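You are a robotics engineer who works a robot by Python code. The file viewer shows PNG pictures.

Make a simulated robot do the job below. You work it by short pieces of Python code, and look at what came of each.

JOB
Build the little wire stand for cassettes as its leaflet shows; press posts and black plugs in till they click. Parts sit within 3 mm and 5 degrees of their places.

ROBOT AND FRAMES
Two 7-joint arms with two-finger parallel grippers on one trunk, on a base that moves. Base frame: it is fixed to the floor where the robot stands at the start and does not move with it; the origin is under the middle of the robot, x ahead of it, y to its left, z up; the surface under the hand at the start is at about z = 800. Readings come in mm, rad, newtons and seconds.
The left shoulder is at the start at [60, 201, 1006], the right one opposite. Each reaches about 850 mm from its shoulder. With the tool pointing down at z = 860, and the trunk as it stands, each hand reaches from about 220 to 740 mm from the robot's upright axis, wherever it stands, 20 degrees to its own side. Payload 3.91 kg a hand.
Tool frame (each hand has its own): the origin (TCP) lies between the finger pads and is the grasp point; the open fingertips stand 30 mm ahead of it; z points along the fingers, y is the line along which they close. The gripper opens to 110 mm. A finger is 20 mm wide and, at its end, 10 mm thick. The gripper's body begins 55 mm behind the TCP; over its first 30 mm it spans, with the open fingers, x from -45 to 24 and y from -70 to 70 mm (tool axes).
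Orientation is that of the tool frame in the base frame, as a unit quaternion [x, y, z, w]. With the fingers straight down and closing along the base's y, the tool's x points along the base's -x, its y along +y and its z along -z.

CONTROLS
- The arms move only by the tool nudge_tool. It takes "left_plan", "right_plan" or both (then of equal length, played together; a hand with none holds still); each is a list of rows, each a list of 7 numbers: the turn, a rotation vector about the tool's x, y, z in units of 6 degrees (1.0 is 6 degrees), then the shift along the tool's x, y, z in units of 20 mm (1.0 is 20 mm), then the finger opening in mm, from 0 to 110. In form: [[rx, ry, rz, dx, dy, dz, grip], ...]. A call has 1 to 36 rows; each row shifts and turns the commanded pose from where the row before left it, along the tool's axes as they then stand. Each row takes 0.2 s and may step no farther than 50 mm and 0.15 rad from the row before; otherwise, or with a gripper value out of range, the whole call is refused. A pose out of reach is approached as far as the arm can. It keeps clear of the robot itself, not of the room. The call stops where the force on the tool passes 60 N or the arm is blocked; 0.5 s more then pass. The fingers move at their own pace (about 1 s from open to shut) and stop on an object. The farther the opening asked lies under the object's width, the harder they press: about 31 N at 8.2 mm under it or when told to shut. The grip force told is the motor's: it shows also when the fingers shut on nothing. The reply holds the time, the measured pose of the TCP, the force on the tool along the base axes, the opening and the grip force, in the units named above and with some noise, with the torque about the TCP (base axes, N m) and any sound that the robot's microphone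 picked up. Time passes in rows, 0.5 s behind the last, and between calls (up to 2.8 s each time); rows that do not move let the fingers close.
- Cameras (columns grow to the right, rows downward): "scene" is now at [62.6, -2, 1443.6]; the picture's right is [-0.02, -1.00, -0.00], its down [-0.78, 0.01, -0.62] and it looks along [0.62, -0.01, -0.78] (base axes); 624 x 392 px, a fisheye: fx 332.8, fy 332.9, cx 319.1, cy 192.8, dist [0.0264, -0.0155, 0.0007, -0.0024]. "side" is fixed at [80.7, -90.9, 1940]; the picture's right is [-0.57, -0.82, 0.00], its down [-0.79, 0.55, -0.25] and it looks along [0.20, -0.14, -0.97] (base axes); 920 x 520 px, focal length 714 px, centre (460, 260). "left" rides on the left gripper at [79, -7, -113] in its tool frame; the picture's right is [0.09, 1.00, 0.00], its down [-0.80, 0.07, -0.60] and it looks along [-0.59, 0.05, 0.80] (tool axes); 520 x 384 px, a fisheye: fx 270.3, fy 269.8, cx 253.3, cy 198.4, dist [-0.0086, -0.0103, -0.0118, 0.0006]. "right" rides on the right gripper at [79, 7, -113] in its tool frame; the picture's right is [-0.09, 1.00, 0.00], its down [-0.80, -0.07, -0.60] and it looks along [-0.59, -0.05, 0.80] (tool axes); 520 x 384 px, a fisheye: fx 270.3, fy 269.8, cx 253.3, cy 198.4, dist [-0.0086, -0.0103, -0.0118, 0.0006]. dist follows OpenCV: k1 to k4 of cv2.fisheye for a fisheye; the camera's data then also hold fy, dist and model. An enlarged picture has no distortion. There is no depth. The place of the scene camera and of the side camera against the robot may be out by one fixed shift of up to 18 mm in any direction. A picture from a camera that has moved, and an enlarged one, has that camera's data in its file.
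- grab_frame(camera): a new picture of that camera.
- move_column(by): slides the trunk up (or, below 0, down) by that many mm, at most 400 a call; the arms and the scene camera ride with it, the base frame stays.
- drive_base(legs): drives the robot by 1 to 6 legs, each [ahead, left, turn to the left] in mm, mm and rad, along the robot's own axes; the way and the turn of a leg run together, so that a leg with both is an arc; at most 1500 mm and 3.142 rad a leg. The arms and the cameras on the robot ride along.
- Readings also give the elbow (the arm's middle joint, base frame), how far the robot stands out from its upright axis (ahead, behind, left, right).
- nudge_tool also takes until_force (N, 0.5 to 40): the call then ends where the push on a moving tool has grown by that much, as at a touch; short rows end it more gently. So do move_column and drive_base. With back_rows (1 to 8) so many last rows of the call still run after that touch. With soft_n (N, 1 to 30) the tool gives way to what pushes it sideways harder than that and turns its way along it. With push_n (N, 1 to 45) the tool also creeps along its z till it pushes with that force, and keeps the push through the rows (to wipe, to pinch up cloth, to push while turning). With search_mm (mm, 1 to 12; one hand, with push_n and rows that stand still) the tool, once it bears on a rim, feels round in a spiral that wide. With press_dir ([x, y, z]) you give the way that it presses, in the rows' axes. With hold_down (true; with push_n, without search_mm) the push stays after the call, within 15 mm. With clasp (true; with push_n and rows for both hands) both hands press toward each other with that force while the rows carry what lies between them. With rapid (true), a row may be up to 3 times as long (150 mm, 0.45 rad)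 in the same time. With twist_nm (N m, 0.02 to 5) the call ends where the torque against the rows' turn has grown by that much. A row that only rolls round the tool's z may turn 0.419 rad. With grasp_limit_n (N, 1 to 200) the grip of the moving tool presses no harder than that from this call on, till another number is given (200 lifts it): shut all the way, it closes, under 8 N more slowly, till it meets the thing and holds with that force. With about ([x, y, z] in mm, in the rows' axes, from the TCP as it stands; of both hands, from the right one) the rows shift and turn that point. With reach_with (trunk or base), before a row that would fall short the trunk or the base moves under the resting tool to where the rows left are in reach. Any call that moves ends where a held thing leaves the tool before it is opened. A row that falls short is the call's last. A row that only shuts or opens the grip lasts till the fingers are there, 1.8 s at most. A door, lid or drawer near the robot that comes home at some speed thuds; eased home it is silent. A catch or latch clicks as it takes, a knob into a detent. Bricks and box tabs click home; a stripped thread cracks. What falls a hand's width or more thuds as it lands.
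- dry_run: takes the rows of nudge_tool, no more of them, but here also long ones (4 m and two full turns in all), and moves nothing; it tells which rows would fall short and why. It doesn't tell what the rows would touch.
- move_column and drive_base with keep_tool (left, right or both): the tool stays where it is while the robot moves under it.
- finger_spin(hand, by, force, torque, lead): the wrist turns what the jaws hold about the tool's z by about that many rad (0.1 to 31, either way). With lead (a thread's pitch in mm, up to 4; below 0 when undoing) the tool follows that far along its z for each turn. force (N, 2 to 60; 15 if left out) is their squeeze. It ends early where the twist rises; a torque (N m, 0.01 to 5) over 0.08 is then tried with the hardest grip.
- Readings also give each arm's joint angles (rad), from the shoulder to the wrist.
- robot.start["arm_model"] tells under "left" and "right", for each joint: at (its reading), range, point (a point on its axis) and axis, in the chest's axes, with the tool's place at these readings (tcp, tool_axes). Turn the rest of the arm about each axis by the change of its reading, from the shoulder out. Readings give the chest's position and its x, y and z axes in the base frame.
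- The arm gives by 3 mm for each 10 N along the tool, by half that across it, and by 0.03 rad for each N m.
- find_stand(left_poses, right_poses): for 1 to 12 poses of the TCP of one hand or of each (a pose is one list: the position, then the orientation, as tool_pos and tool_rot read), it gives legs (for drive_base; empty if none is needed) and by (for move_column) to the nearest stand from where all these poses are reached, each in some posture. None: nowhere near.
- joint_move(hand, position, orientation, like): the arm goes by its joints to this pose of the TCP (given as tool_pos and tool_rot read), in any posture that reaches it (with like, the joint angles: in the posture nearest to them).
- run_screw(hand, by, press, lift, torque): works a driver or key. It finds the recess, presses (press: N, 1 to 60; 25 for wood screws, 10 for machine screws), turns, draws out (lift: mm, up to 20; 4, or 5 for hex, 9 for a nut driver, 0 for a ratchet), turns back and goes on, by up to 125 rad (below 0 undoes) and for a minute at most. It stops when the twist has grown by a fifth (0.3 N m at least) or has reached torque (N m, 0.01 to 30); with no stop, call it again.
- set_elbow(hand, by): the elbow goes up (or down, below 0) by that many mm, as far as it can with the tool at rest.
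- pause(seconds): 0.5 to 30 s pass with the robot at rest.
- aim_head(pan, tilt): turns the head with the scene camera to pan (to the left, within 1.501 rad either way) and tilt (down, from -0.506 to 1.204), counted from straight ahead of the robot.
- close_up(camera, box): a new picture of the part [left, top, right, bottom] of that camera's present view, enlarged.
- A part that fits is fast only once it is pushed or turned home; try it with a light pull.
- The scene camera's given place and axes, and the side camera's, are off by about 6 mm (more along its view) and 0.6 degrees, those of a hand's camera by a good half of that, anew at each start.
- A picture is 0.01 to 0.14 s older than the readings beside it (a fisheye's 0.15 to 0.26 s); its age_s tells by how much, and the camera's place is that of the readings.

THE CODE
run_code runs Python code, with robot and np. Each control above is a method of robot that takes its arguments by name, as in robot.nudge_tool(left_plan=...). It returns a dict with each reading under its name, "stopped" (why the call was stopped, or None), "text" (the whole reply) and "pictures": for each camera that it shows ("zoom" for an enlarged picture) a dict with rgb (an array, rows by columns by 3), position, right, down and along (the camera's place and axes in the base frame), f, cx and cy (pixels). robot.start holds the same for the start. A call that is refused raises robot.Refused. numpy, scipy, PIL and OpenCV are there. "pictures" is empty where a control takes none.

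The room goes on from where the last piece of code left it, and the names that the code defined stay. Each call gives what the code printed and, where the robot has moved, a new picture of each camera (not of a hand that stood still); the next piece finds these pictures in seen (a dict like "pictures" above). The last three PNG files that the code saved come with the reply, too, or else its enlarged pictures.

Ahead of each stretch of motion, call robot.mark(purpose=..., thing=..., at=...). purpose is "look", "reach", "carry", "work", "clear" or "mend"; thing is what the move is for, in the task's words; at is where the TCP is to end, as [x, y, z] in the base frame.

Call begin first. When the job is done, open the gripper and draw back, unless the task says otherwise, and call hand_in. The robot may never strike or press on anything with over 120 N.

Request:
begin()

```text
The code runs in /workdir/runs/start0.
time_s: 0.0
left_tool_pos: [456.4, 152.2, 1156.5]
left_tool_rot: [0.0, 1.0, 0.0, -0.001]
left_wrist_force: [0.2, 0.0, -0.4]
left_wrist_torque: [-0.01, -0.01, 0.02]
left_width: 110.2
left_finger_force: 0.1
left_joint angles: [-0.347, 0.354, 0.08, 1.211, -0.349, 1.717, 0.398]
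left_elbow: [170.9, 272.8, 1315.5]
right_tool_pos: [419.3, -314.1, 1107.5]
right_tool_rot: [-0.001, 1.0, 0.0, 0.0]
right_wrist_force: [-0.5, -0.6, 0.5]
right_wrist_torque: [0.03, -0.03, -0.02]
right_width: 109.9
right_finger_force: 0.0
right_joint angles: [-0.164, 0.14, -0.188, 1.456, -0.325, 1.543, -0.016]
right_elbow: [105.8, -308.9, 1323.0]
trunk travel left (down, up): [-450.0, 140.0]
robot x, y, heading: [-0.1, 2.4, 0.005]
stands out: [506.0, 287.0, 347.0, 384.0]
chest position: [1.0, -0.7, 1005.0]
chest axes: [[1.0, 0.0, -0.0016], [0.0, 1.0, 0.0003], [0.0016, -0.0003, 1.0]]
head pan, tilt: [-0.017, 0.901]
at 0 s; pictures: scene, right, left, side
```

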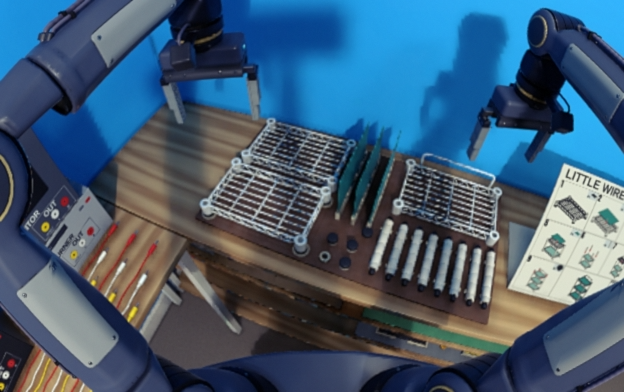

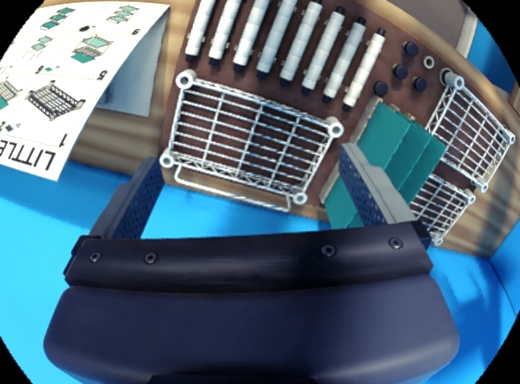

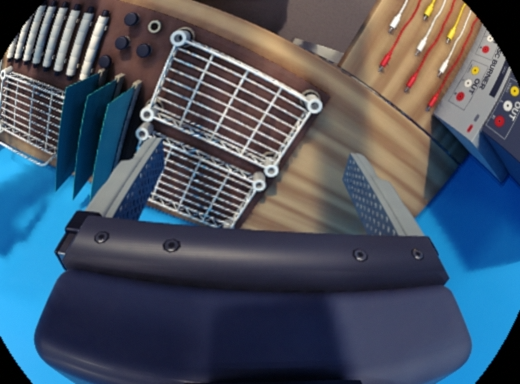

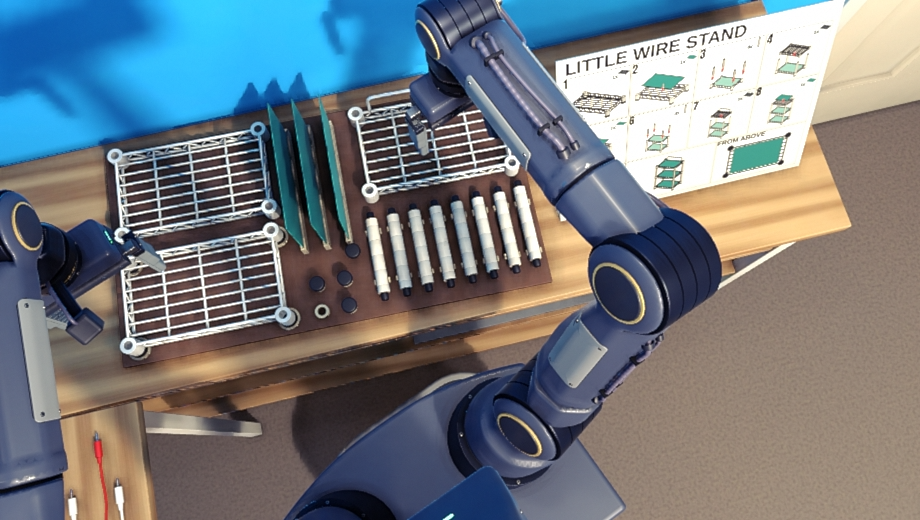

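```python
from PIL import Image
import cv2
def save(p,name):
    Image.fromarray(np.asarray(p['rgb']).astype(np.uint8)).save(name)
def cu(cam,box,name=None):
    r=robot.close_up(camera=cam,box=box)
    p=r['pictures']['zoom']
    if name: save(p,name)
    return p
p=cu('side',[550,0,850,220],'a.png')
print({k:v for k,v in p.items() if k!='rgb'}, p['rgb'].shape)
p=cu('scene',[500,150,624,310],'b.png')
p=cu('right',[0,0,180,190],'c.png')
print(robot.start.keys())
print(robot.start['arm_model'])
```

```text
{'position': array([  80.7,  -90.9, 1940. ]), 'right': array([-0.5719, -0.8203,  0.    ]), 'down': array([-0.7949,  0.5542, -0.2468]), 'along': array([ 0.2024, -0.1411, -0.9691]), 'f': 1688.4, 'cx': -107.3, 'cy': 614.5, 'age_s': 0.137} (520, 920, 3)
dict_keys(['stopped', 'text', 'time_s', 'left_tool_pos', 'left_tool_rot', 'left_wrist_force', 'left_wrist_torque', 'left_width', 'left_finger_force', 'left_joint angles', 'left_elbow', 'right_tool_pos', 'right_tool_rot', 'right_wrist_force', 'right_wrist_torque', 'right_width', 'right_finger_force', 'right_joint angles', 'right_elbow', 'trunk travel left (down, up)', 'robot x, y, heading', 'stands out', 'chest position', 'chest axes', 'head pan, tilt', 'pictures', 'arm_model'])
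{'left': {'at': [-0.34732, 0.35483, 0.08029, 1.21056, -0.34976, 1.71758, 0.39741], 'range': [[-2.25147, 2.25147], [-1.46608, 2.05949], [-2.56563, 2.56563], [0.03491, 2.6529], [-2.86234, 2.86234], [-2.00713, 2.00713], [-3.00197, 3.00197]], 'point': [[58.6, 146.5, -150.9], [58.4, 201.7, 0.3], [91.4, 223.1, 93.7], [168.3, 273.0, 311.9], [259.3, 234.7, 326.7], [452.8, 153.5, 358.1], [452.9, 153.5, 288.1]], 'axis': [[-0.0015, 0.3432, 0.9393], [0.341, 0.8831, -0.3222], [-0.3251, -0.2108, -0.9219], [0.4106, 0.8467, -0.3384], [-0.9118, 0.3828, -0.1484], [0.387, 0.9221, 0.0006], [-0.0022, 0.0003, 1.0]], 'slides': [False, False, False, False, False, False, False], 'tcp': [453.2, 153.5, 153.1], 'tool_axes': [[-1.0, 0.0, -0.0022], [0.0, 1.0, -0.0003], [0.0022, -0.0003, -1.0]]}, 'right': {'at': [-0.16424, 0.1391, -0.18937, 1.45526, -0.32376, 1.54217, -0.01501], 'range': [[-2.25147, 2.25147], [-1.46608, 2.05949], [-2.56563, 2.56563], [0.03491, 2.6529], [-2.86234, 2.86234], [-2.00713, 2.00713], [-3.00197, 3.00197]], 'point': [[58.6, -145.9, -150.8], [58.4, -201.1, 0.4], [72.1, -233.3, 95.5], [104.1, -308.6, 317.6], [203.9, -310.1, 314.9], [416.0, -313.3, 309.3], [416.1, -313.3, 239.3]], 'axis': [[0.0015, 0.3426, -0.9395], [-0.1641, 0.9268, 0.3377], [0.1352, -0.318, 0.9384], [0.0227, 0.9478, 0.3179], [0.9996, -0.0151, -0.0264], [0.0151, 0.9999, -0.0001], [0.0023, -0.0001, -1.0]], 'slides': [False, False, False, False, False, False, False], 'tcp': [416.4, -313.3, 104.3], 'tool_axes': [[-1.0, 0.0001, -0.0023], [0.0001, 1.0, -0.0001], [0.0023, -0.0001, -1.0]]}}
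at 0 s; pictures: a.png, b.png, c.png
```

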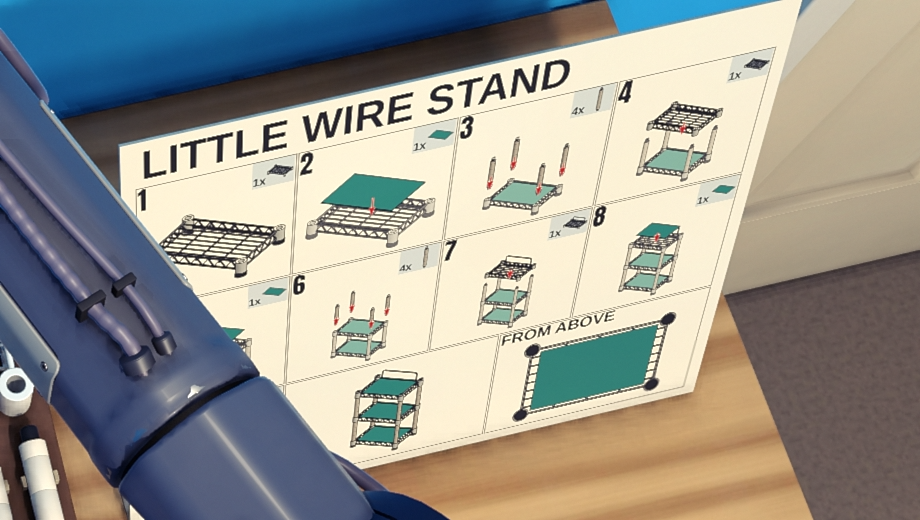

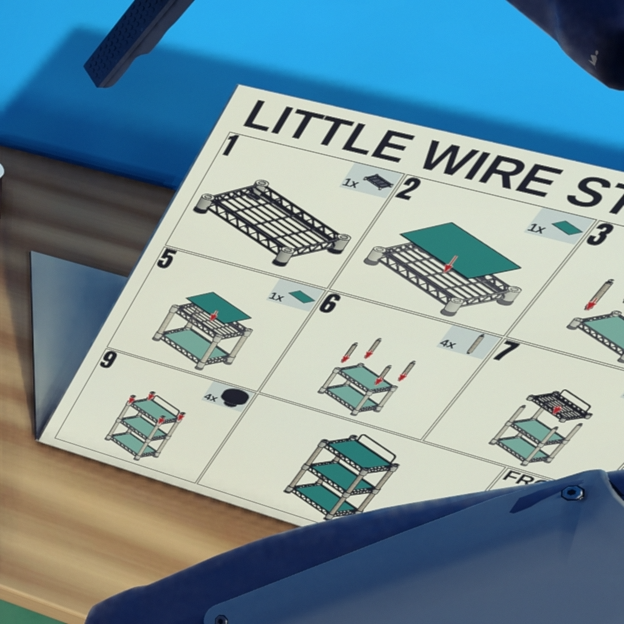

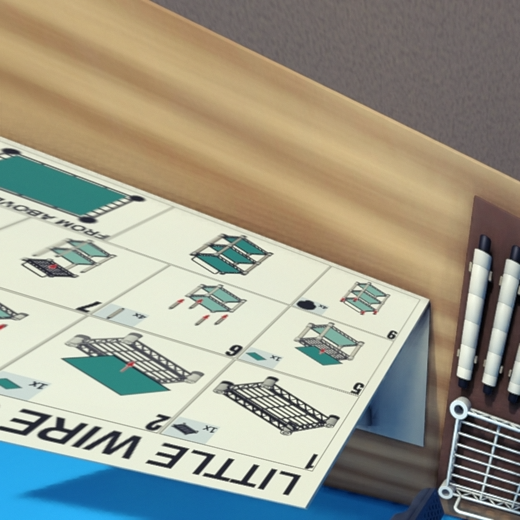

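```python
p=cu('side',[560,55,700,135],'a.png')
p=cu('side',[690,20,830,120],'b.png')
p=cu('side',[640,115,810,210],'c.png')
```

```text
at 0 s; pictures: a.png, b.png, c.png
```

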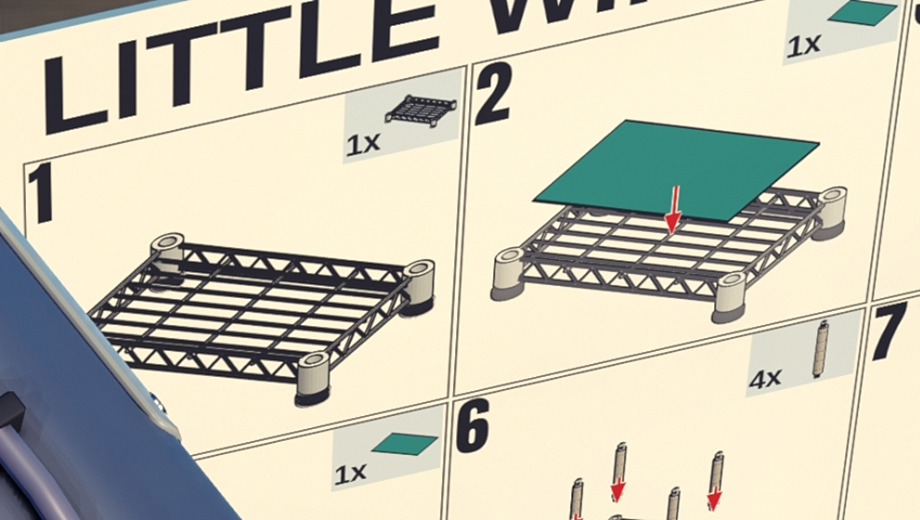

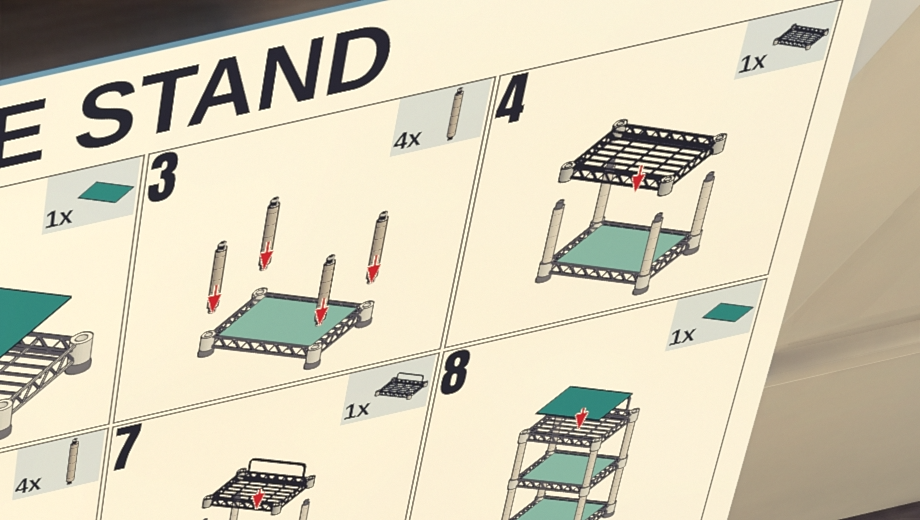

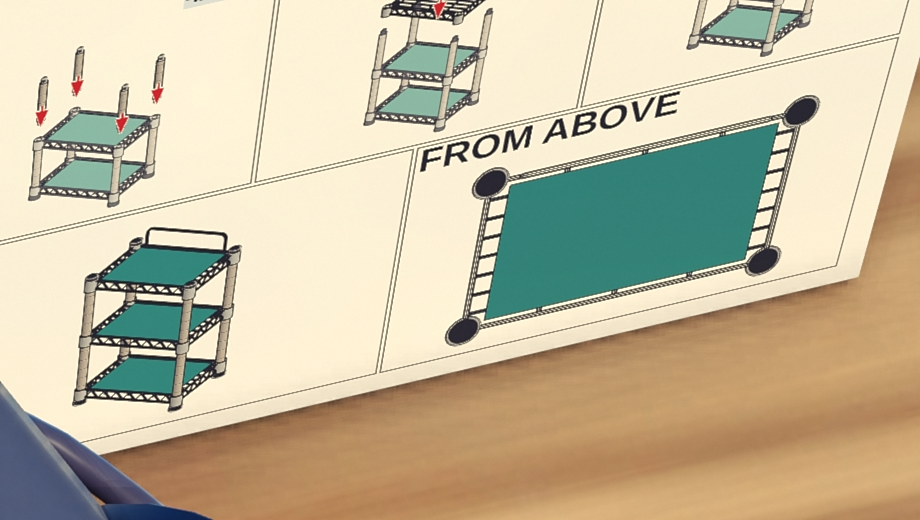

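```python
p=cu('side',[95,210,335,375],'a.png')
p=cu('side',[90,100,370,260],'b.png')
p=cu('side',[290,170,560,325],'c.png')
```

```text
at 0 s; pictures: a.png, b.png, c.png
```

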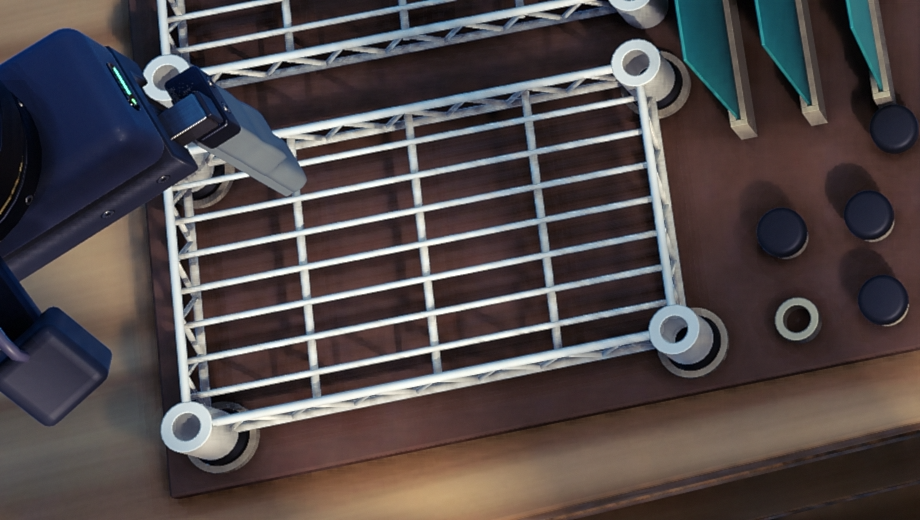

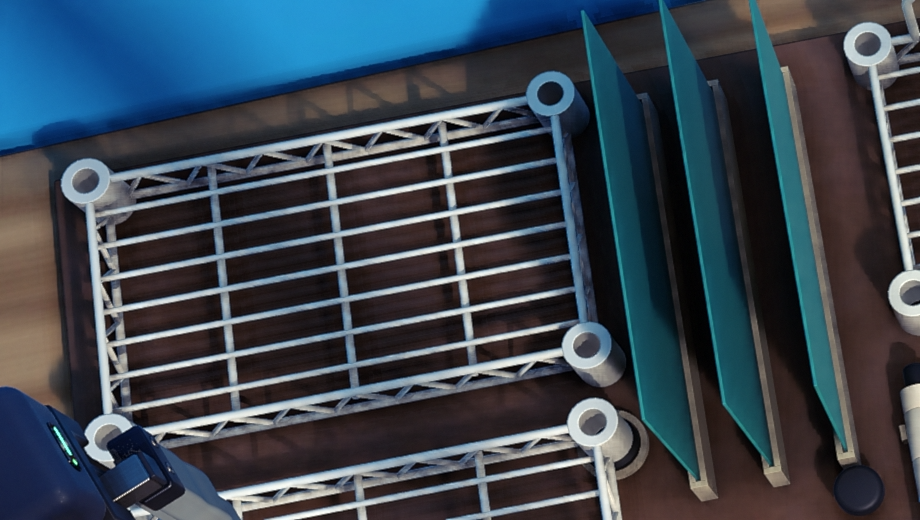

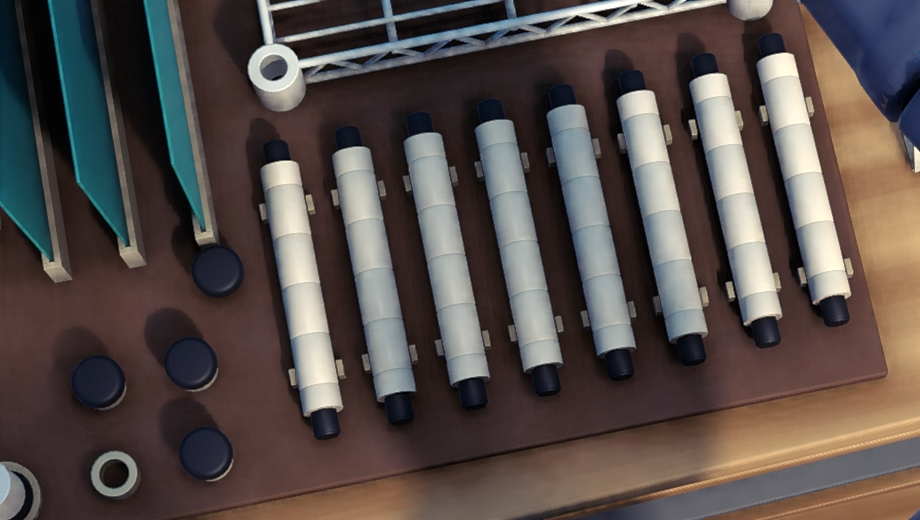

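```python
p=cu('scene',[190,140,340,265],'a.png')
p=cu('scene',[300,110,420,280],'b.png')
p=cu('scene',[360,140,510,320],'c.png')
```

```text
at 0 s; pictures: a.png, b.png, c.png
```

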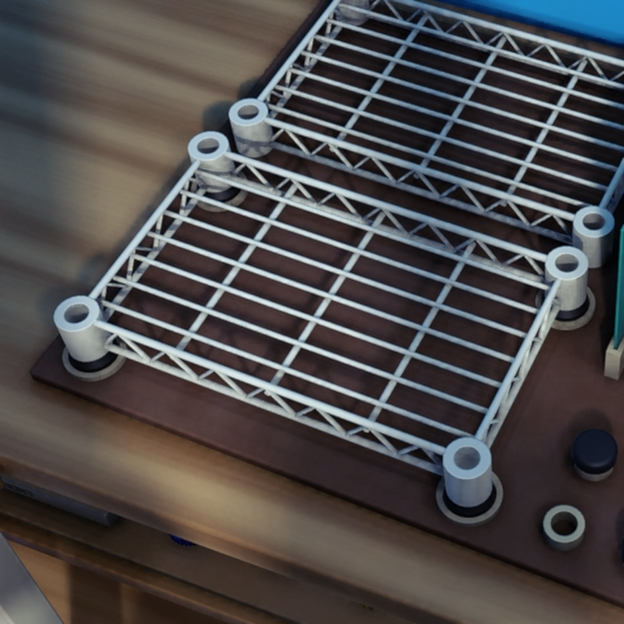

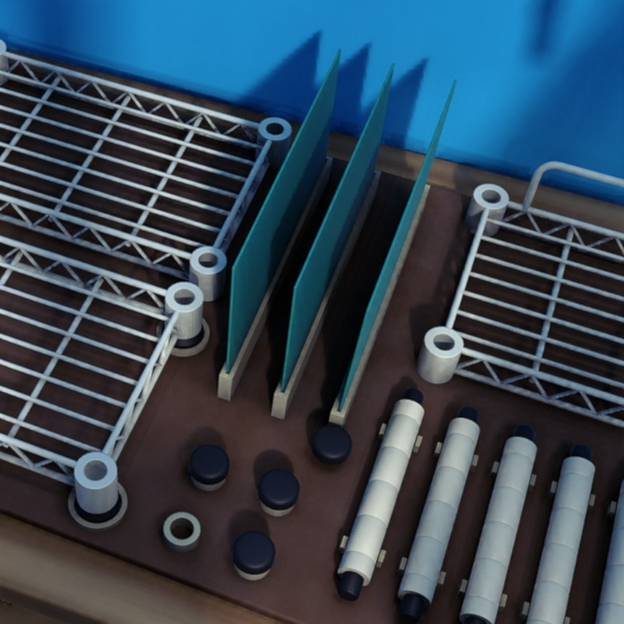

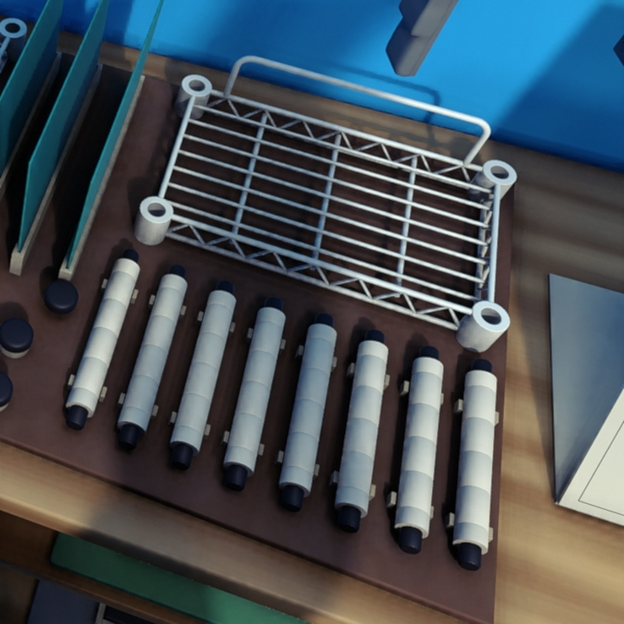

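```python
p=cu('left',[100,0,340,190],'a.png')
p=cu('right',[150,50,360,220],'b.png')
p=cu('right',[340,20,520,230],'c.png')
```

```text
at 0 s; pictures: a.png, b.png, c.png
```

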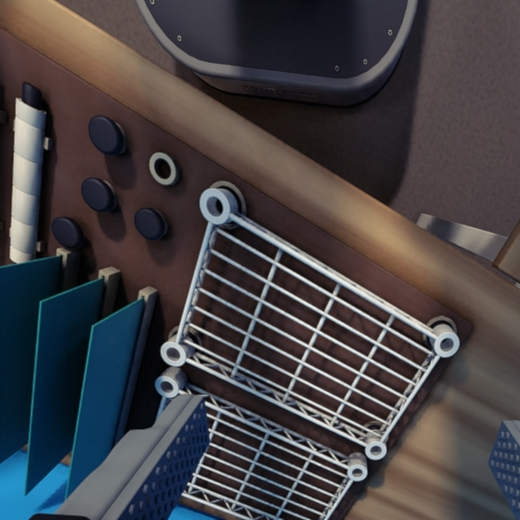

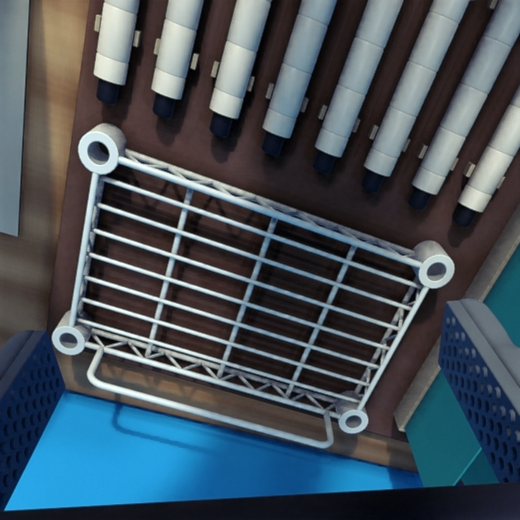

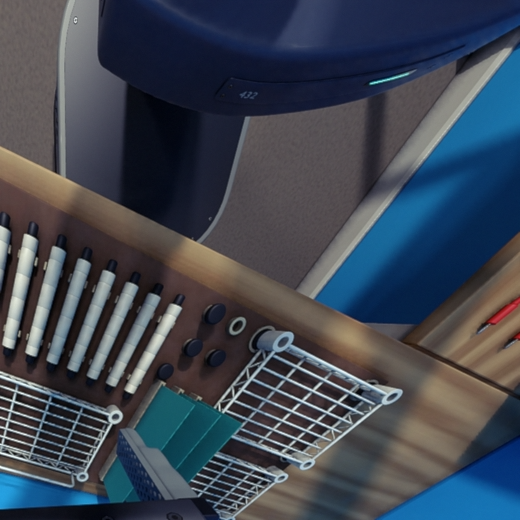

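```python
p=cu('side',[285,230,395,325],'a.png')
p=cu('scene',[315,210,385,280],'b.png')
p=cu('left',[95,5,175,85],'c.png')
```

```text
at 0 s; pictures: a.png, b.png, c.png
```

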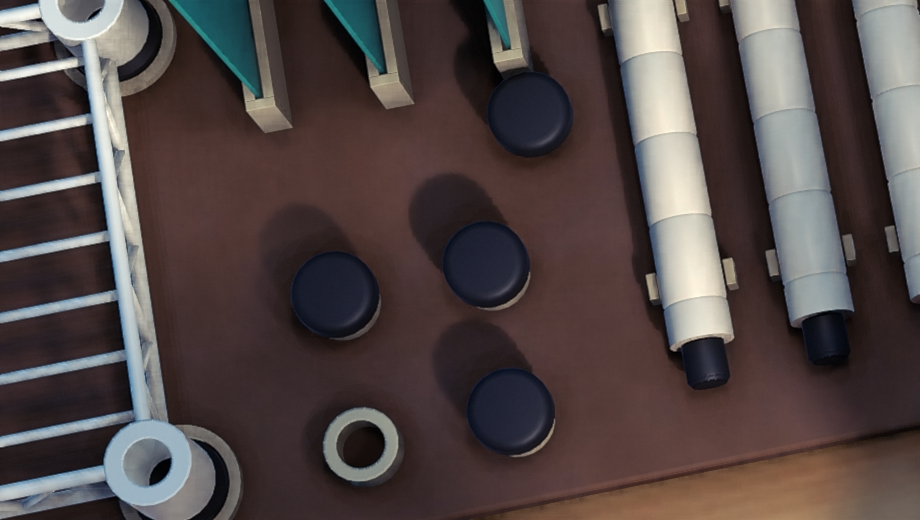

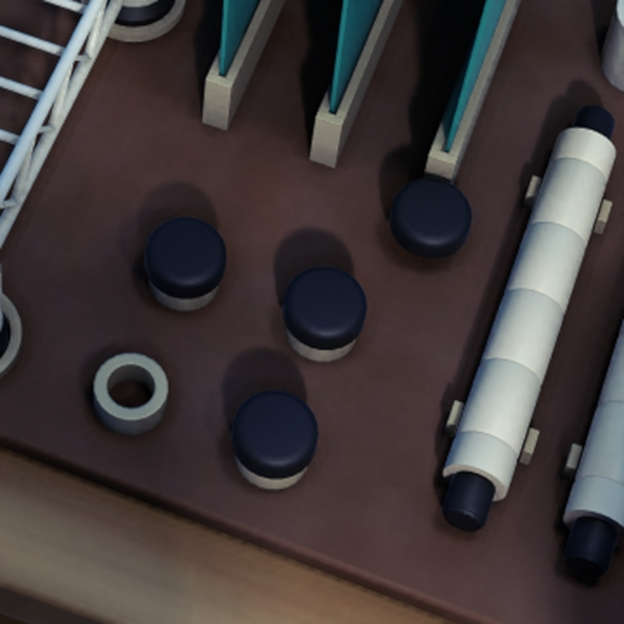

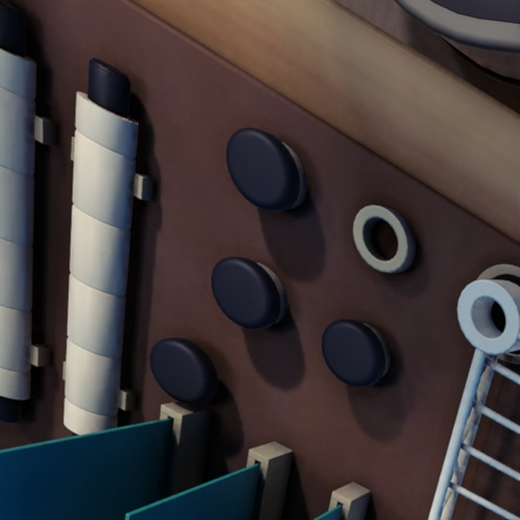

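```python
import numpy as np
from scipy.spatial.transform import Rotation as Rot
np.set_printoptions(precision=2,suppress=True,linewidth=150)
def ray(p,u,v):
    x=(u-p['cx'])/p['f']; y=(v-p['cy'])/p.get('fy',p['f'])
    if p.get('dist') is not None and 'fish' in str(p.get('model','')):
        td=np.hypot(x,y); k=p['dist']; t=td
        for i in range(20):
            t=td/(1+k[0]*t**2+k[1]*t**4+k[2]*t**6+k[3]*t**8)
        s=np.sin(t)/max(td,1e-9)
        d=x*s*np.array(p['right'])+y*s*np.array(p['down'])+np.cos(t)*np.array(p['along'])
    else:
        d=x*np.array(p['right'])+y*np.array(p['down'])+np.array(p['along'])
    return np.array(p['position'],float), d/np.linalg.norm(d)
def proj(p,X):
    X=np.atleast_2d(X)-np.array(p['position'])
    x=X@np.array(p['right']); y=X@np.array(p['down']); z=X@np.array(p['along'])
    if p.get('dist') is not None and 'fish' in str(p.get('model','')):
        r=np.hypot(x,y); t=np.arctan2(r,z); k=p['dist']
        td=t*(1+k[0]*t**2+k[1]*t**4+k[2]*t**6+k[3]*t**8)
        a=x/r*td; b=y/r*td
    else:
        a=x/z; b=y/z
    return np.stack([a*p['f']+p['cx'], b*p.get('fy',p['f'])+p['cy']],1)
def onz(p,u,v,z):
    o,d=ray(p,u,v); return o+d*(z-o[2])/d[2]
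def tri(obs):
    A=np.zeros((3,3)); b=np.zeros(3); rs=[]
    for p,u,v in obs:
        o,d=ray(p,u,v); M=np.eye(3)-np.outer(d,d); A+=M; b+=M@o; rs.append((o,M))
    X=np.linalg.solve(A,b)
    return X,[round(float(np.linalg.norm(M@(X-o))),1) for o,M in rs]
S=robot.start['pictures']
for k in S: print(k,{a:b for a,b in S[k].items() if a!='rgb'})
sA=cu('side',[95,210,335,375]); sB=cu('side',[90,100,370,260]); sC=cu('side',[290,170,560,325])
cA=cu('scene',[190,140,340,265]); cB=cu('scene',[300,110,420,280]); cC=cu('scene',[360,140,510,320])
lA=cu('left',[100,0,340,190]); rB=cu('right',[150,50,360,220]); rC=cu('right',[340,20,520,230])
print('bottom near right',tri([(sA,674,329),(cA,466,457),(lA,217,205),(rC,283,341)]))
print('bottom near left',tri([(sA,186,427),(cA,77,314),(lA,447,343),(rC,394,395)]))
print('bottom far right',tri([(sA,636,63),(cA,566,265),(lA,175,353)]))
print('bottom far left',tri([(sA,167,78),(cA,208,146),(lA,375,449),(rC,306,464)]))
print('bottom near right',tri([(sA,674,329),(cA,466,457)]),tri([(lA,217,205),(rC,283,341)]),tri([(lA,217,205),(cA,466,457)]))
print('top near left',tri([(sC,273,67),(cC,155,211),(rB,436,270)]))
print('top near right',tri([(cC,490,317),(rB,98,152)]))
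print('top far right',tri([(cC,499,174),(rB,68,340)]))
print('top far left',tri([(cC,196,86),(rB,353,421),(sB,868,44)]))
```

```text
scene {'position': array([  62.6,   -2. , 1443.6]), 'right': array([-0.02, -1.  , -0.  ]), 'down': array([-0.78,  0.01, -0.62]), 'along': array([ 0.62, -0.01, -0.78]), 'f': 332.8, 'cx': 319.1, 'cy': 192.8, 'fy': 332.9, 'dist': array([ 0.03, -0.02,  0.  , -0.  ]), 'model': 'fisheye', 'age_s': 0.212}
right {'position': array([ 343.1, -307.1, 1221.5]), 'right': array([0.09, 1.  , 0.  ]), 'down': array([ 0.8 , -0.07,  0.59]), 'along': array([ 0.59, -0.05, -0.8 ]), 'f': 270.3, 'cx': 253.3, 'cy': 198.4, 'fy': 269.8, 'dist': array([-0.01, -0.01, -0.01,  0.  ]), 'model': 'fisheye', 'age_s': 0.241}
left {'position': array([ 376.9,  146.3, 1270.8]), 'right': array([-0.09,  1.  ,  0.  ]), 'down': array([0.8 , 0.07, 0.59]), 'along': array([ 0.59,  0.05, -0.8 ]), 'f': 270.3, 'cx': 253.3, 'cy': 198.4, 'fy': 269.8, 'dist': array([-0.01, -0.01, -0.01,  0.  ]), 'model': 'fisheye', 'age_s': 0.237}
side {'position': array([  80.7,  -90.9, 1940. ]), 'right': array([-0.57, -0.82,  0.  ]), 'down': array([-0.79,  0.55, -0.25]), 'along': array([ 0.2 , -0.14, -0.97]), 'f': 714.3, 'cx': 460.0, 'cy': 260.0, 'age_s': 0.137}
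bottom near right (array([400.3 ,  30.76, 852.25]), [9.5, 6.2, 7.9, 5.9])
bottom near left (array([492.98, 247.68, 857.78]), [9.3, 5.0, 8.4, 6.7])
bottom far right (array([527.28, -25.26, 848.82]), [7.7, 7.2, 5.4])
bottom far left (array([631.7 , 187.68, 853.8 ]), [26.4, 7.3, 17.0, 3.5])
bottom near right (array([381.97,  24.09, 893.99]), [4.4, 4.4]) (array([401.35,  35.83, 848.61]), [5.5, 5.5]) (array([398.09,  34.91, 862.12]), [5.7, 5.7])
top near left (array([ 496.59, -193.07,  845.34]), [7.5, 4.9, 4.1])
top near right (array([ 407.09, -409.58,  840.35]), [0.6, 0.6])
top far right (array([ 536.78, -467.78,  836.1 ]), [0.7, 0.7])
top far left (array([ 619.99, -247.87,  849.88]), [5.8, 3.8, 6.6])
at 0 s; pictures: 026_zoom.png, 027_zoom.png, 028_zoom.png
```

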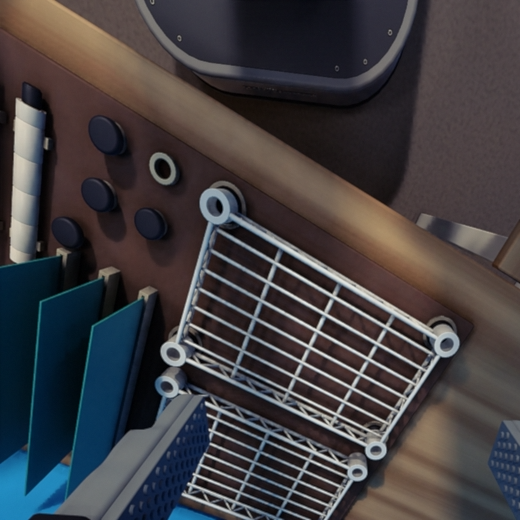

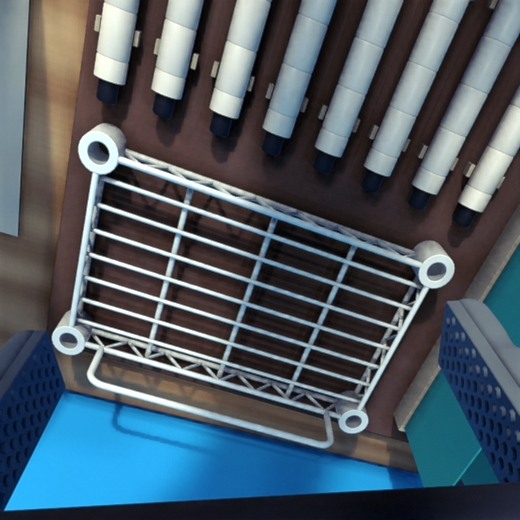

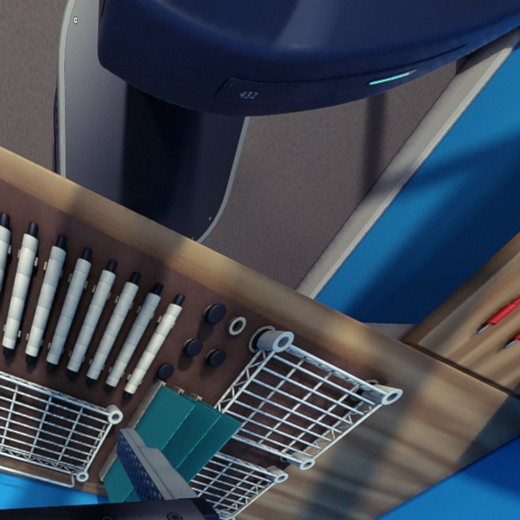

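```python
p=cu('scene',[270,205,330,265],'a.png')
p=cu('scene',[290,160,350,220],'b.png')
p=cu('scene',[195,170,255,230],'c.png')
```

```text
at 0 s; pictures: a.png, b.png, c.png
```

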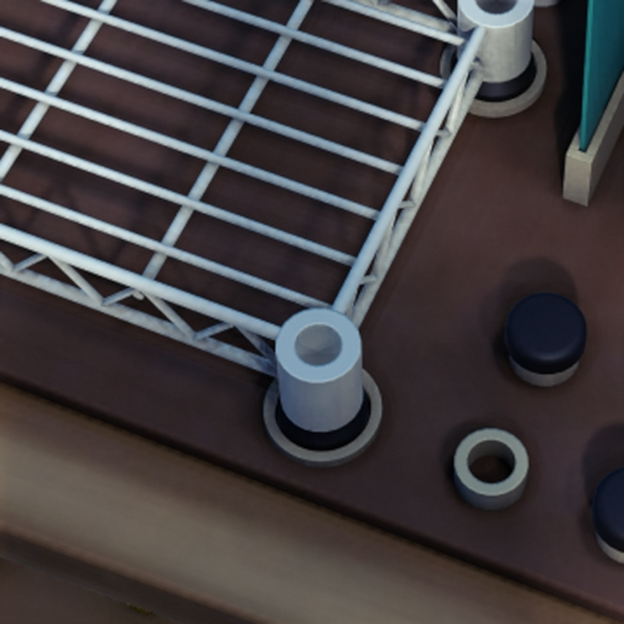

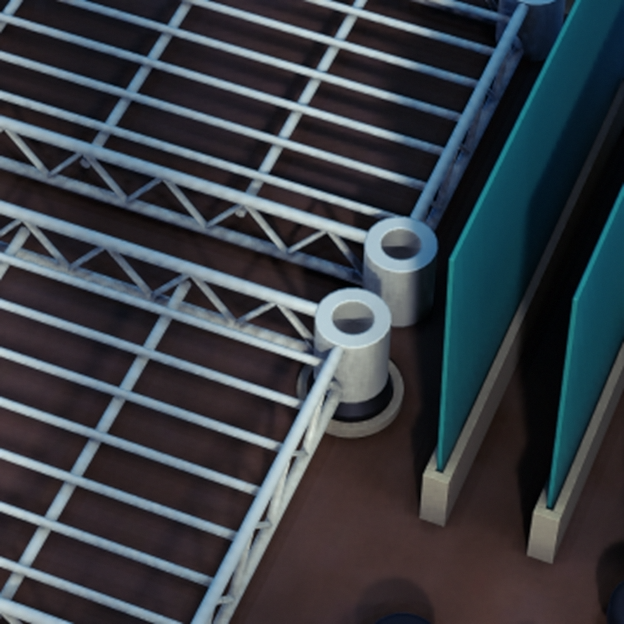

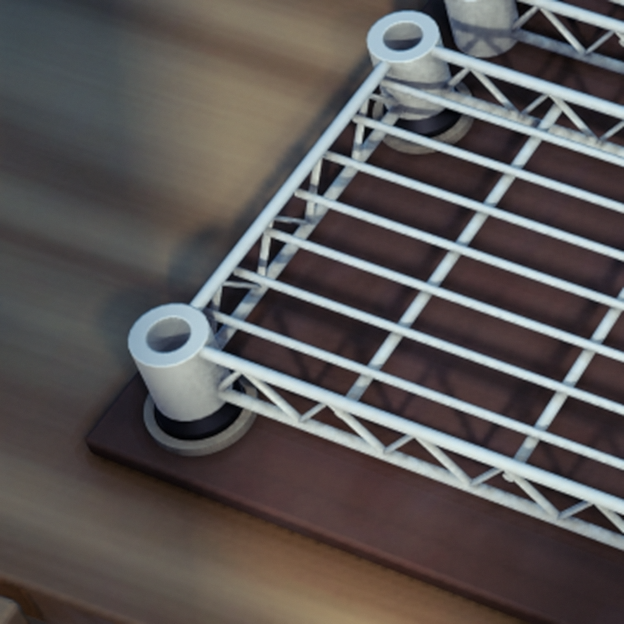

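```python
p=cu('right',[150,50,230,130],'a.png')
p=cu('right',[150,130,230,210],'b.png')
p=cu('scene',[440,255,500,315],'c.png')
```

```text
at 0 s; pictures: a.png, b.png, c.png
```

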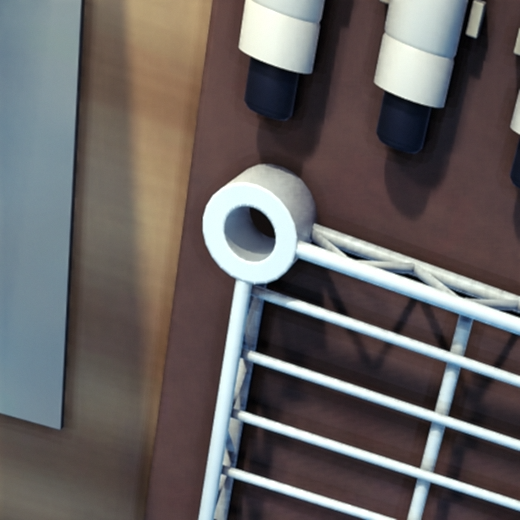

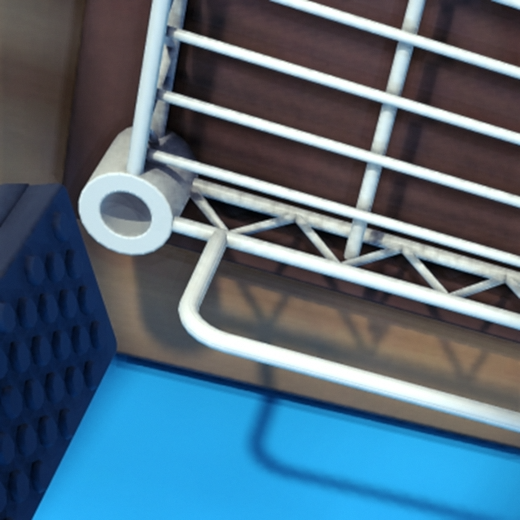

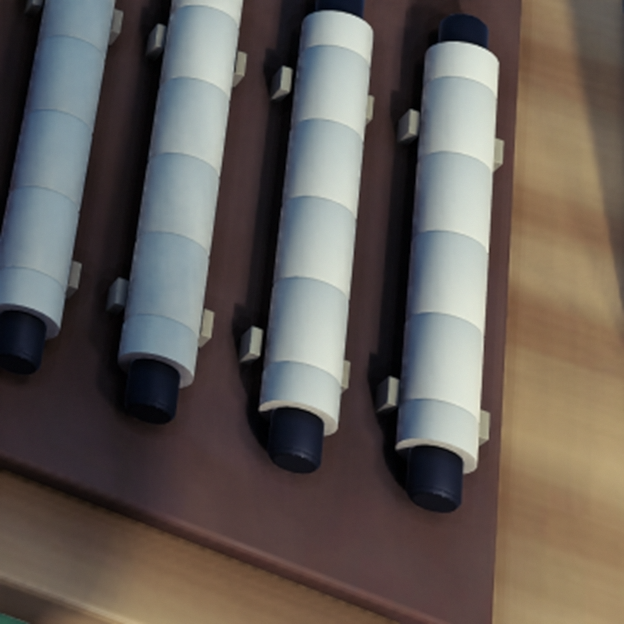

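```python
from scipy.optimize import least_squares
from scipy.ndimage import map_coordinates, gaussian_filter
SIZE={'scene':(624,392),'side':(920,520),'left':(520,384),'right':(520,384)}
def zoom_at(cam,u,v,half=None):
    W,H=SIZE[cam]
    hw,hh={'scene':(40,40),'side':(70,40),'left':(38,38),'right':(38,38)}[cam]
    if half: hw,hh=(half*hw/hh,half)
    u=min(max(u,hw),W-hw); v=min(max(v,hh),H-hh)
    return cu(cam,[int(round(u-hw)),int(round(v-hh)),int(round(u+hw)),int(round(v+hh))])
def gray(p,s=0.8):
    key='_g%.1f'%s
    if key not in p:
        a=np.asarray(p['rgb']).astype(float).mean(2); p[key]=gaussian_filter(a,s)
    return p[key]
def samp(p,X,img=None):
    sh=X.shape[:-1]; uv=proj(p,X.reshape(-1,3))
    g=gray(p) if img is None else img
    return map_coordinates(g,[uv[:,1],uv[:,0]],order=1,mode='nearest').reshape(sh)
def ringscore(p,C,ro,ri):
    th=np.linspace(0,2*np.pi,72,endpoint=False); e=np.stack([np.cos(th),np.sin(th),0*th],1)
    C=np.atleast_2d(C)[:,None,:]
    d=0.5
    so=samp(p,C+e*(ro-d))-samp(p,C+e*(ro+d)); si=samp(p,C+e*(ri+d))-samp(p,C+e*(ri-d))
    f=lambda s: np.sqrt(np.abs(s)+1e-6)*np.where(s>0,1,0.3)
    return f(so).mean(1)+f(si).mean(1)
def ringfit(p,C0,ro=12,ri=6.5,rng=4,free=True):
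    g=np.arange(-rng,rng+.01,0.4); G=np.array([[a,b,0] for a in g for b in g])+C0
    C=G[np.argmax(ringscore(p,G,ro,ri))]
    from scipy.optimize import minimize
    if free:
        r=minimize(lambda x:-ringscore(p,[x[0],x[1],C0[2]],x[2],x[3])[0],[C[0],C[1],ro,ri],method='Nelder-Mead',options=dict(xatol=.01,fatol=1e-4,initial_simplex=np.array([C[0],C[1],ro,ri])+np.vstack([np.zeros(4),np.eye(4)*.4])))
        return np.array([r.x[0],r.x[1],C0[2]]),r.x[2],r.x[3],-r.fun
    r=minimize(lambda x:-ringscore(p,[x[0],x[1],C0[2]],ro,ri)[0],C[:2],method='Nelder-Mead',options=dict(xatol=.01,fatol=1e-4,initial_simplex=C[:2]+np.vstack([np.zeros(2),np.eye(2)*.4])))
    return np.array([r.x[0],r.x[1],C0[2]]),ro,ri,-r.fun
def circ(C,r,n=48):
    th=np.linspace(0,2*np.pi,n+1); return np.array(C)+r*np.stack([np.cos(th),np.sin(th),0*th],1)
def draw(p,curves,col=(255,0,0),img=None):
    im=np.ascontiguousarray(np.asarray(p['rgb']).astype(np.uint8)).copy() if img is None else img
    for c in curves:
        uv=proj(p,np.array(c,float))
        cv2.polylines(im,[np.round(uv*16).astype(np.int32)],False,col,1,cv2.LINE_AA,4)
    return im
def crop(im,uv,h=70,out=140):
    M=np.array([[out/(2*h),0,-(uv[0]-h)*out/(2*h)],[0,out/(2*h),-(uv[1]-h)*out/(2*h)]])
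    return cv2.warpAffine(im,M,(out,out),flags=cv2.INTER_AREA)
def sheet(ims,n=7):
    while len(ims)%n: ims=ims+[np.zeros_like(ims[0])]
    return np.vstack([np.hstack(ims[i:i+n]) for i in range(0,len(ims),n)])
lB=cu('left',[0,40,160,200])
man={'B_nr':[('side',sA,674,329),('scene',cA,466,457),('left',lA,217,205),('right',rC,283,341)],
'B_nl':[('side',sA,186,427),('scene',cA,77,314),('left',lA,447,343),('right',rC,394,395)],
'B_fr':[('side',sA,636,63),('scene',cA,566,265),('left',lA,175,353)],
'B_fl':[('scene',cA,208,146),('left',lA,375,449),('right',rC,306,464)],
'M_nr':[('side',sB,587,346),('scene',cA,593,221),('left',lA,168,385)],
'M_nl':[('scene',cA,249,112),('left',lA,357,471),('right',rC,281,476)],
'M_fr':[('side',sB,550,94),('scene',cB,274,129)],
'M_fl':[('side',sB,85,181)],
'T_nl':[('side',sC,273,67),('scene',cC,155,211),('right',rB,436,270)],
'T_nr':[('scene',cC,490,317),('right',rB,98,152)],
'T_fr':[('scene',cC,499,174),('right',rB,68,340)],
'T_fl':[('scene',cC,196,86),('right',rB,353,421),('side',sB,868,44)]}
man['M_fl'].append(('scene',S['scene'],271,122)); man['T_nr'].append(('side',S['side'],511,163)); man['T_nl'].append(('left',S['left'],63,93))
OBS=[]; ims=[]
for name,l in man.items():
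    for cam,p,u,v in l:
        z0=848 if name[0]=='B' else 840
        C0=onz(p,u,v,z0); uv=proj(S[cam],C0)[0]
        q=zoom_at(cam,*uv)
        C,ro,ri,sc=ringfit(q,C0)
        OBS.append(dict(name=name,cam=cam,p=q,C=C,uv=proj(q,C)[0],ro=ro,ri=ri,sc=sc))
        print(name,cam,C,round(ro,2),round(ri,2),round(sc,1))
        ims.append(crop(draw(q,[circ(C,ro),circ(C,ri)]),proj(q,C)[0]))
Image.fromarray(sheet(ims)).save('a.png')
```

```text
B_nr side [394.25  24.6  848.  ] 12.35 6.84 16.6
B_nr scene [409.26  30.5  848.  ] 12.45 6.94 14.6
B_nr left [397.02  34.1  848.  ] 12.5 7.05 17.1
B_nr right [407.77  36.25 848.  ] 12.7 6.69 11.0
B_nl side [488.62 243.92 848.  ] 12.4 6.87 18.3
B_nl scene [506.75 252.98 848.  ] 12.68 6.89 15.4
B_nl left [493.26 257.54 848.  ] 12.6 6.96 17.2
B_nl right [506.49 260.16 848.  ] 12.73 6.78 14.1
B_fr side [522.03 -30.78 848.  ] 12.38 6.85 19.4
B_fr scene [538.65 -25.42 848.  ] 12.58 6.87 15.7
B_fr left [527.39 -22.1  848.  ] 12.65 6.98 17.5
B_fl scene [636.72 196.98 848.  ] 12.72 6.87 15.3
B_fl left [623.76 201.49 848.  ] 12.69 6.97 17.9
B_fl right [636.33 202.51 848.  ] 12.72 6.75 12.5
M_nr side [561.27 -48.68 840.  ] 12.31 6.84 17.5
M_nr scene [576.86 -42.98 840.  ] 12.5 6.79 14.9
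M_nr left [567.55 -38.43 840.  ] 12.52 6.89 15.7
M_nl scene [674.34 177.85 840.  ] 12.63 6.82 15.2
M_nl left [662.86 183.02 840.  ] 12.5 6.87 16.2
M_nl right [674.46 178.81 840.  ] 12.56 6.67 12.6
M_fr side [ 688.6  -103.73  840.  ] 12.3 6.77 17.6
M_fr scene [705.62 -98.65 840.  ] 12.46 6.77 14.2
M_fl side [782.1  114.61 840.  ] 12.35 6.8 17.1
M_fl scene [803.35 122.07 840.  ] 12.65 6.76 12.6
T_nl side [ 491.34 -197.23  840.  ] 12.35 6.8 20.2
T_nl scene [ 504.76 -191.99  840.  ] 12.43 6.76 16.7
T_nl right [ 504.31 -191.13  840.  ] 12.42 6.87 18.7
T_nl left [ 479.64 -209.09  840.  ] 8.67 5.63 8.8
T_nr scene [ 408.4 -410.2  840. ] 12.42 6.72 17.3
T_nr right [ 407.12 -410.19  840.  ] 12.37 6.79 20.9
T_nr side [ 397.22 -416.22  840.  ] 12.34 6.78 18.9
T_fr scene [ 536.05 -465.46  840.  ] 12.45 6.7 15.9
T_fr right [ 534.59 -466.59  840.  ] 12.4 6.8 18.9
T_fl scene [ 633.07 -247.5   840.  ] 12.46 6.8 15.3
T_fl right [ 632.12 -247.78  840.  ] 12.44 6.83 17.4
T_fl side [ 618.63 -252.16  840.  ] 12.33 6.82 18.8
at 0 s; pictures: a.png
```

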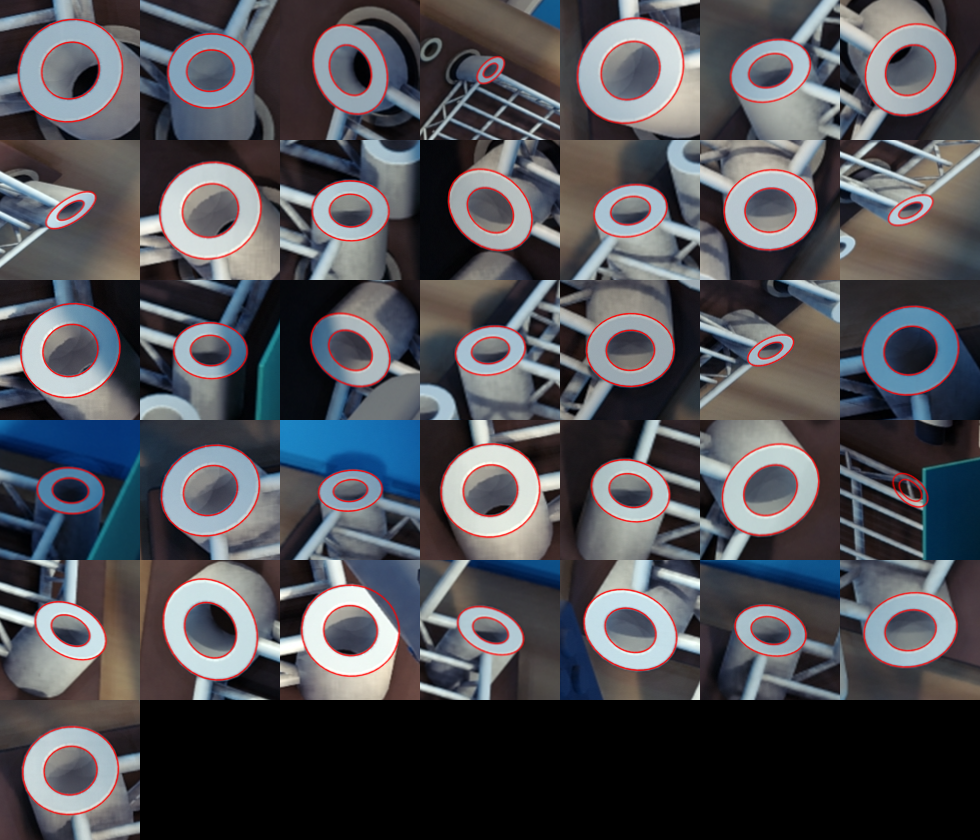

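```python
OBS=[o for o in OBS if not (o['name']=='T_nl' and o['cam']=='left')]
st=robot.start
def pose(r,h): return np.array(r[h+'_tool_pos'],float), Rot.from_quat(r[h+'_tool_rot']).as_matrix()
def fingercurves(P,R,w):
    cs=[]
    for s in (1,-1):
        y0=s*w/2; y1=s*(w/2+10)
        pts=[[10,y0,30],[-10,y0,30],[-10,y1,30],[10,y1,30],[10,y0,30],[10,y0,-20],[-10,y0,-20],[-10,y0,30]]
        cs.append(P+np.array(pts)@R.T)
    return cs
ims=[];FP={}
for h in ('left','right'):
    P,R=pose(st,h)
    c=S[h]; print(h,R.T@(c['position']-P),np.round(R.T@c['right'],4).tolist(),np.round(R.T@c['down'],4).tolist(),np.round(R.T@c['along'],4).tolist())
    for s in (1,-1):
        uv=proj(S[h],P+R@np.array([0,s*58,15]))[0]
        q=zoom_at(h,*uv,half=45); FP[h,s]=q
        ims.append(draw(q,fingercurves(P,R,st[h+'_width'])))
Image.fromarray(sheet(ims,2)).save('a.png')
ims=[]
for cam in ('scene','side'):
  for h in ('left','right'):
    P,R=pose(st,h)
    for s in (1,-1):
        uv=proj(S[cam],P+R@np.array([0,s*58,15]))[0]
        q=zoom_at(cam,*uv,half=40); FP[cam,h,s]=q
        im=draw(q,fingercurves(P,R,st[h+'_width']))
        ims.append(crop(im,np.array(im.shape[1::-1])/2,260,300))
Image.fromarray(sheet(ims,4)).save('b.png')
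```

```text
left [  79.73   -5.9  -114.14] [0.0871, 0.9962, -0.0006] [-0.7996, 0.0695, -0.5965] [-0.5942, 0.0525, 0.8026]
right [  76.19    7.15 -114.  ] [-0.0904, 0.9959, -0.003] [-0.8013, -0.0745, -0.5937] [-0.5915, -0.0513, 0.8047]
at 0 s; pictures: a.png, b.png
```

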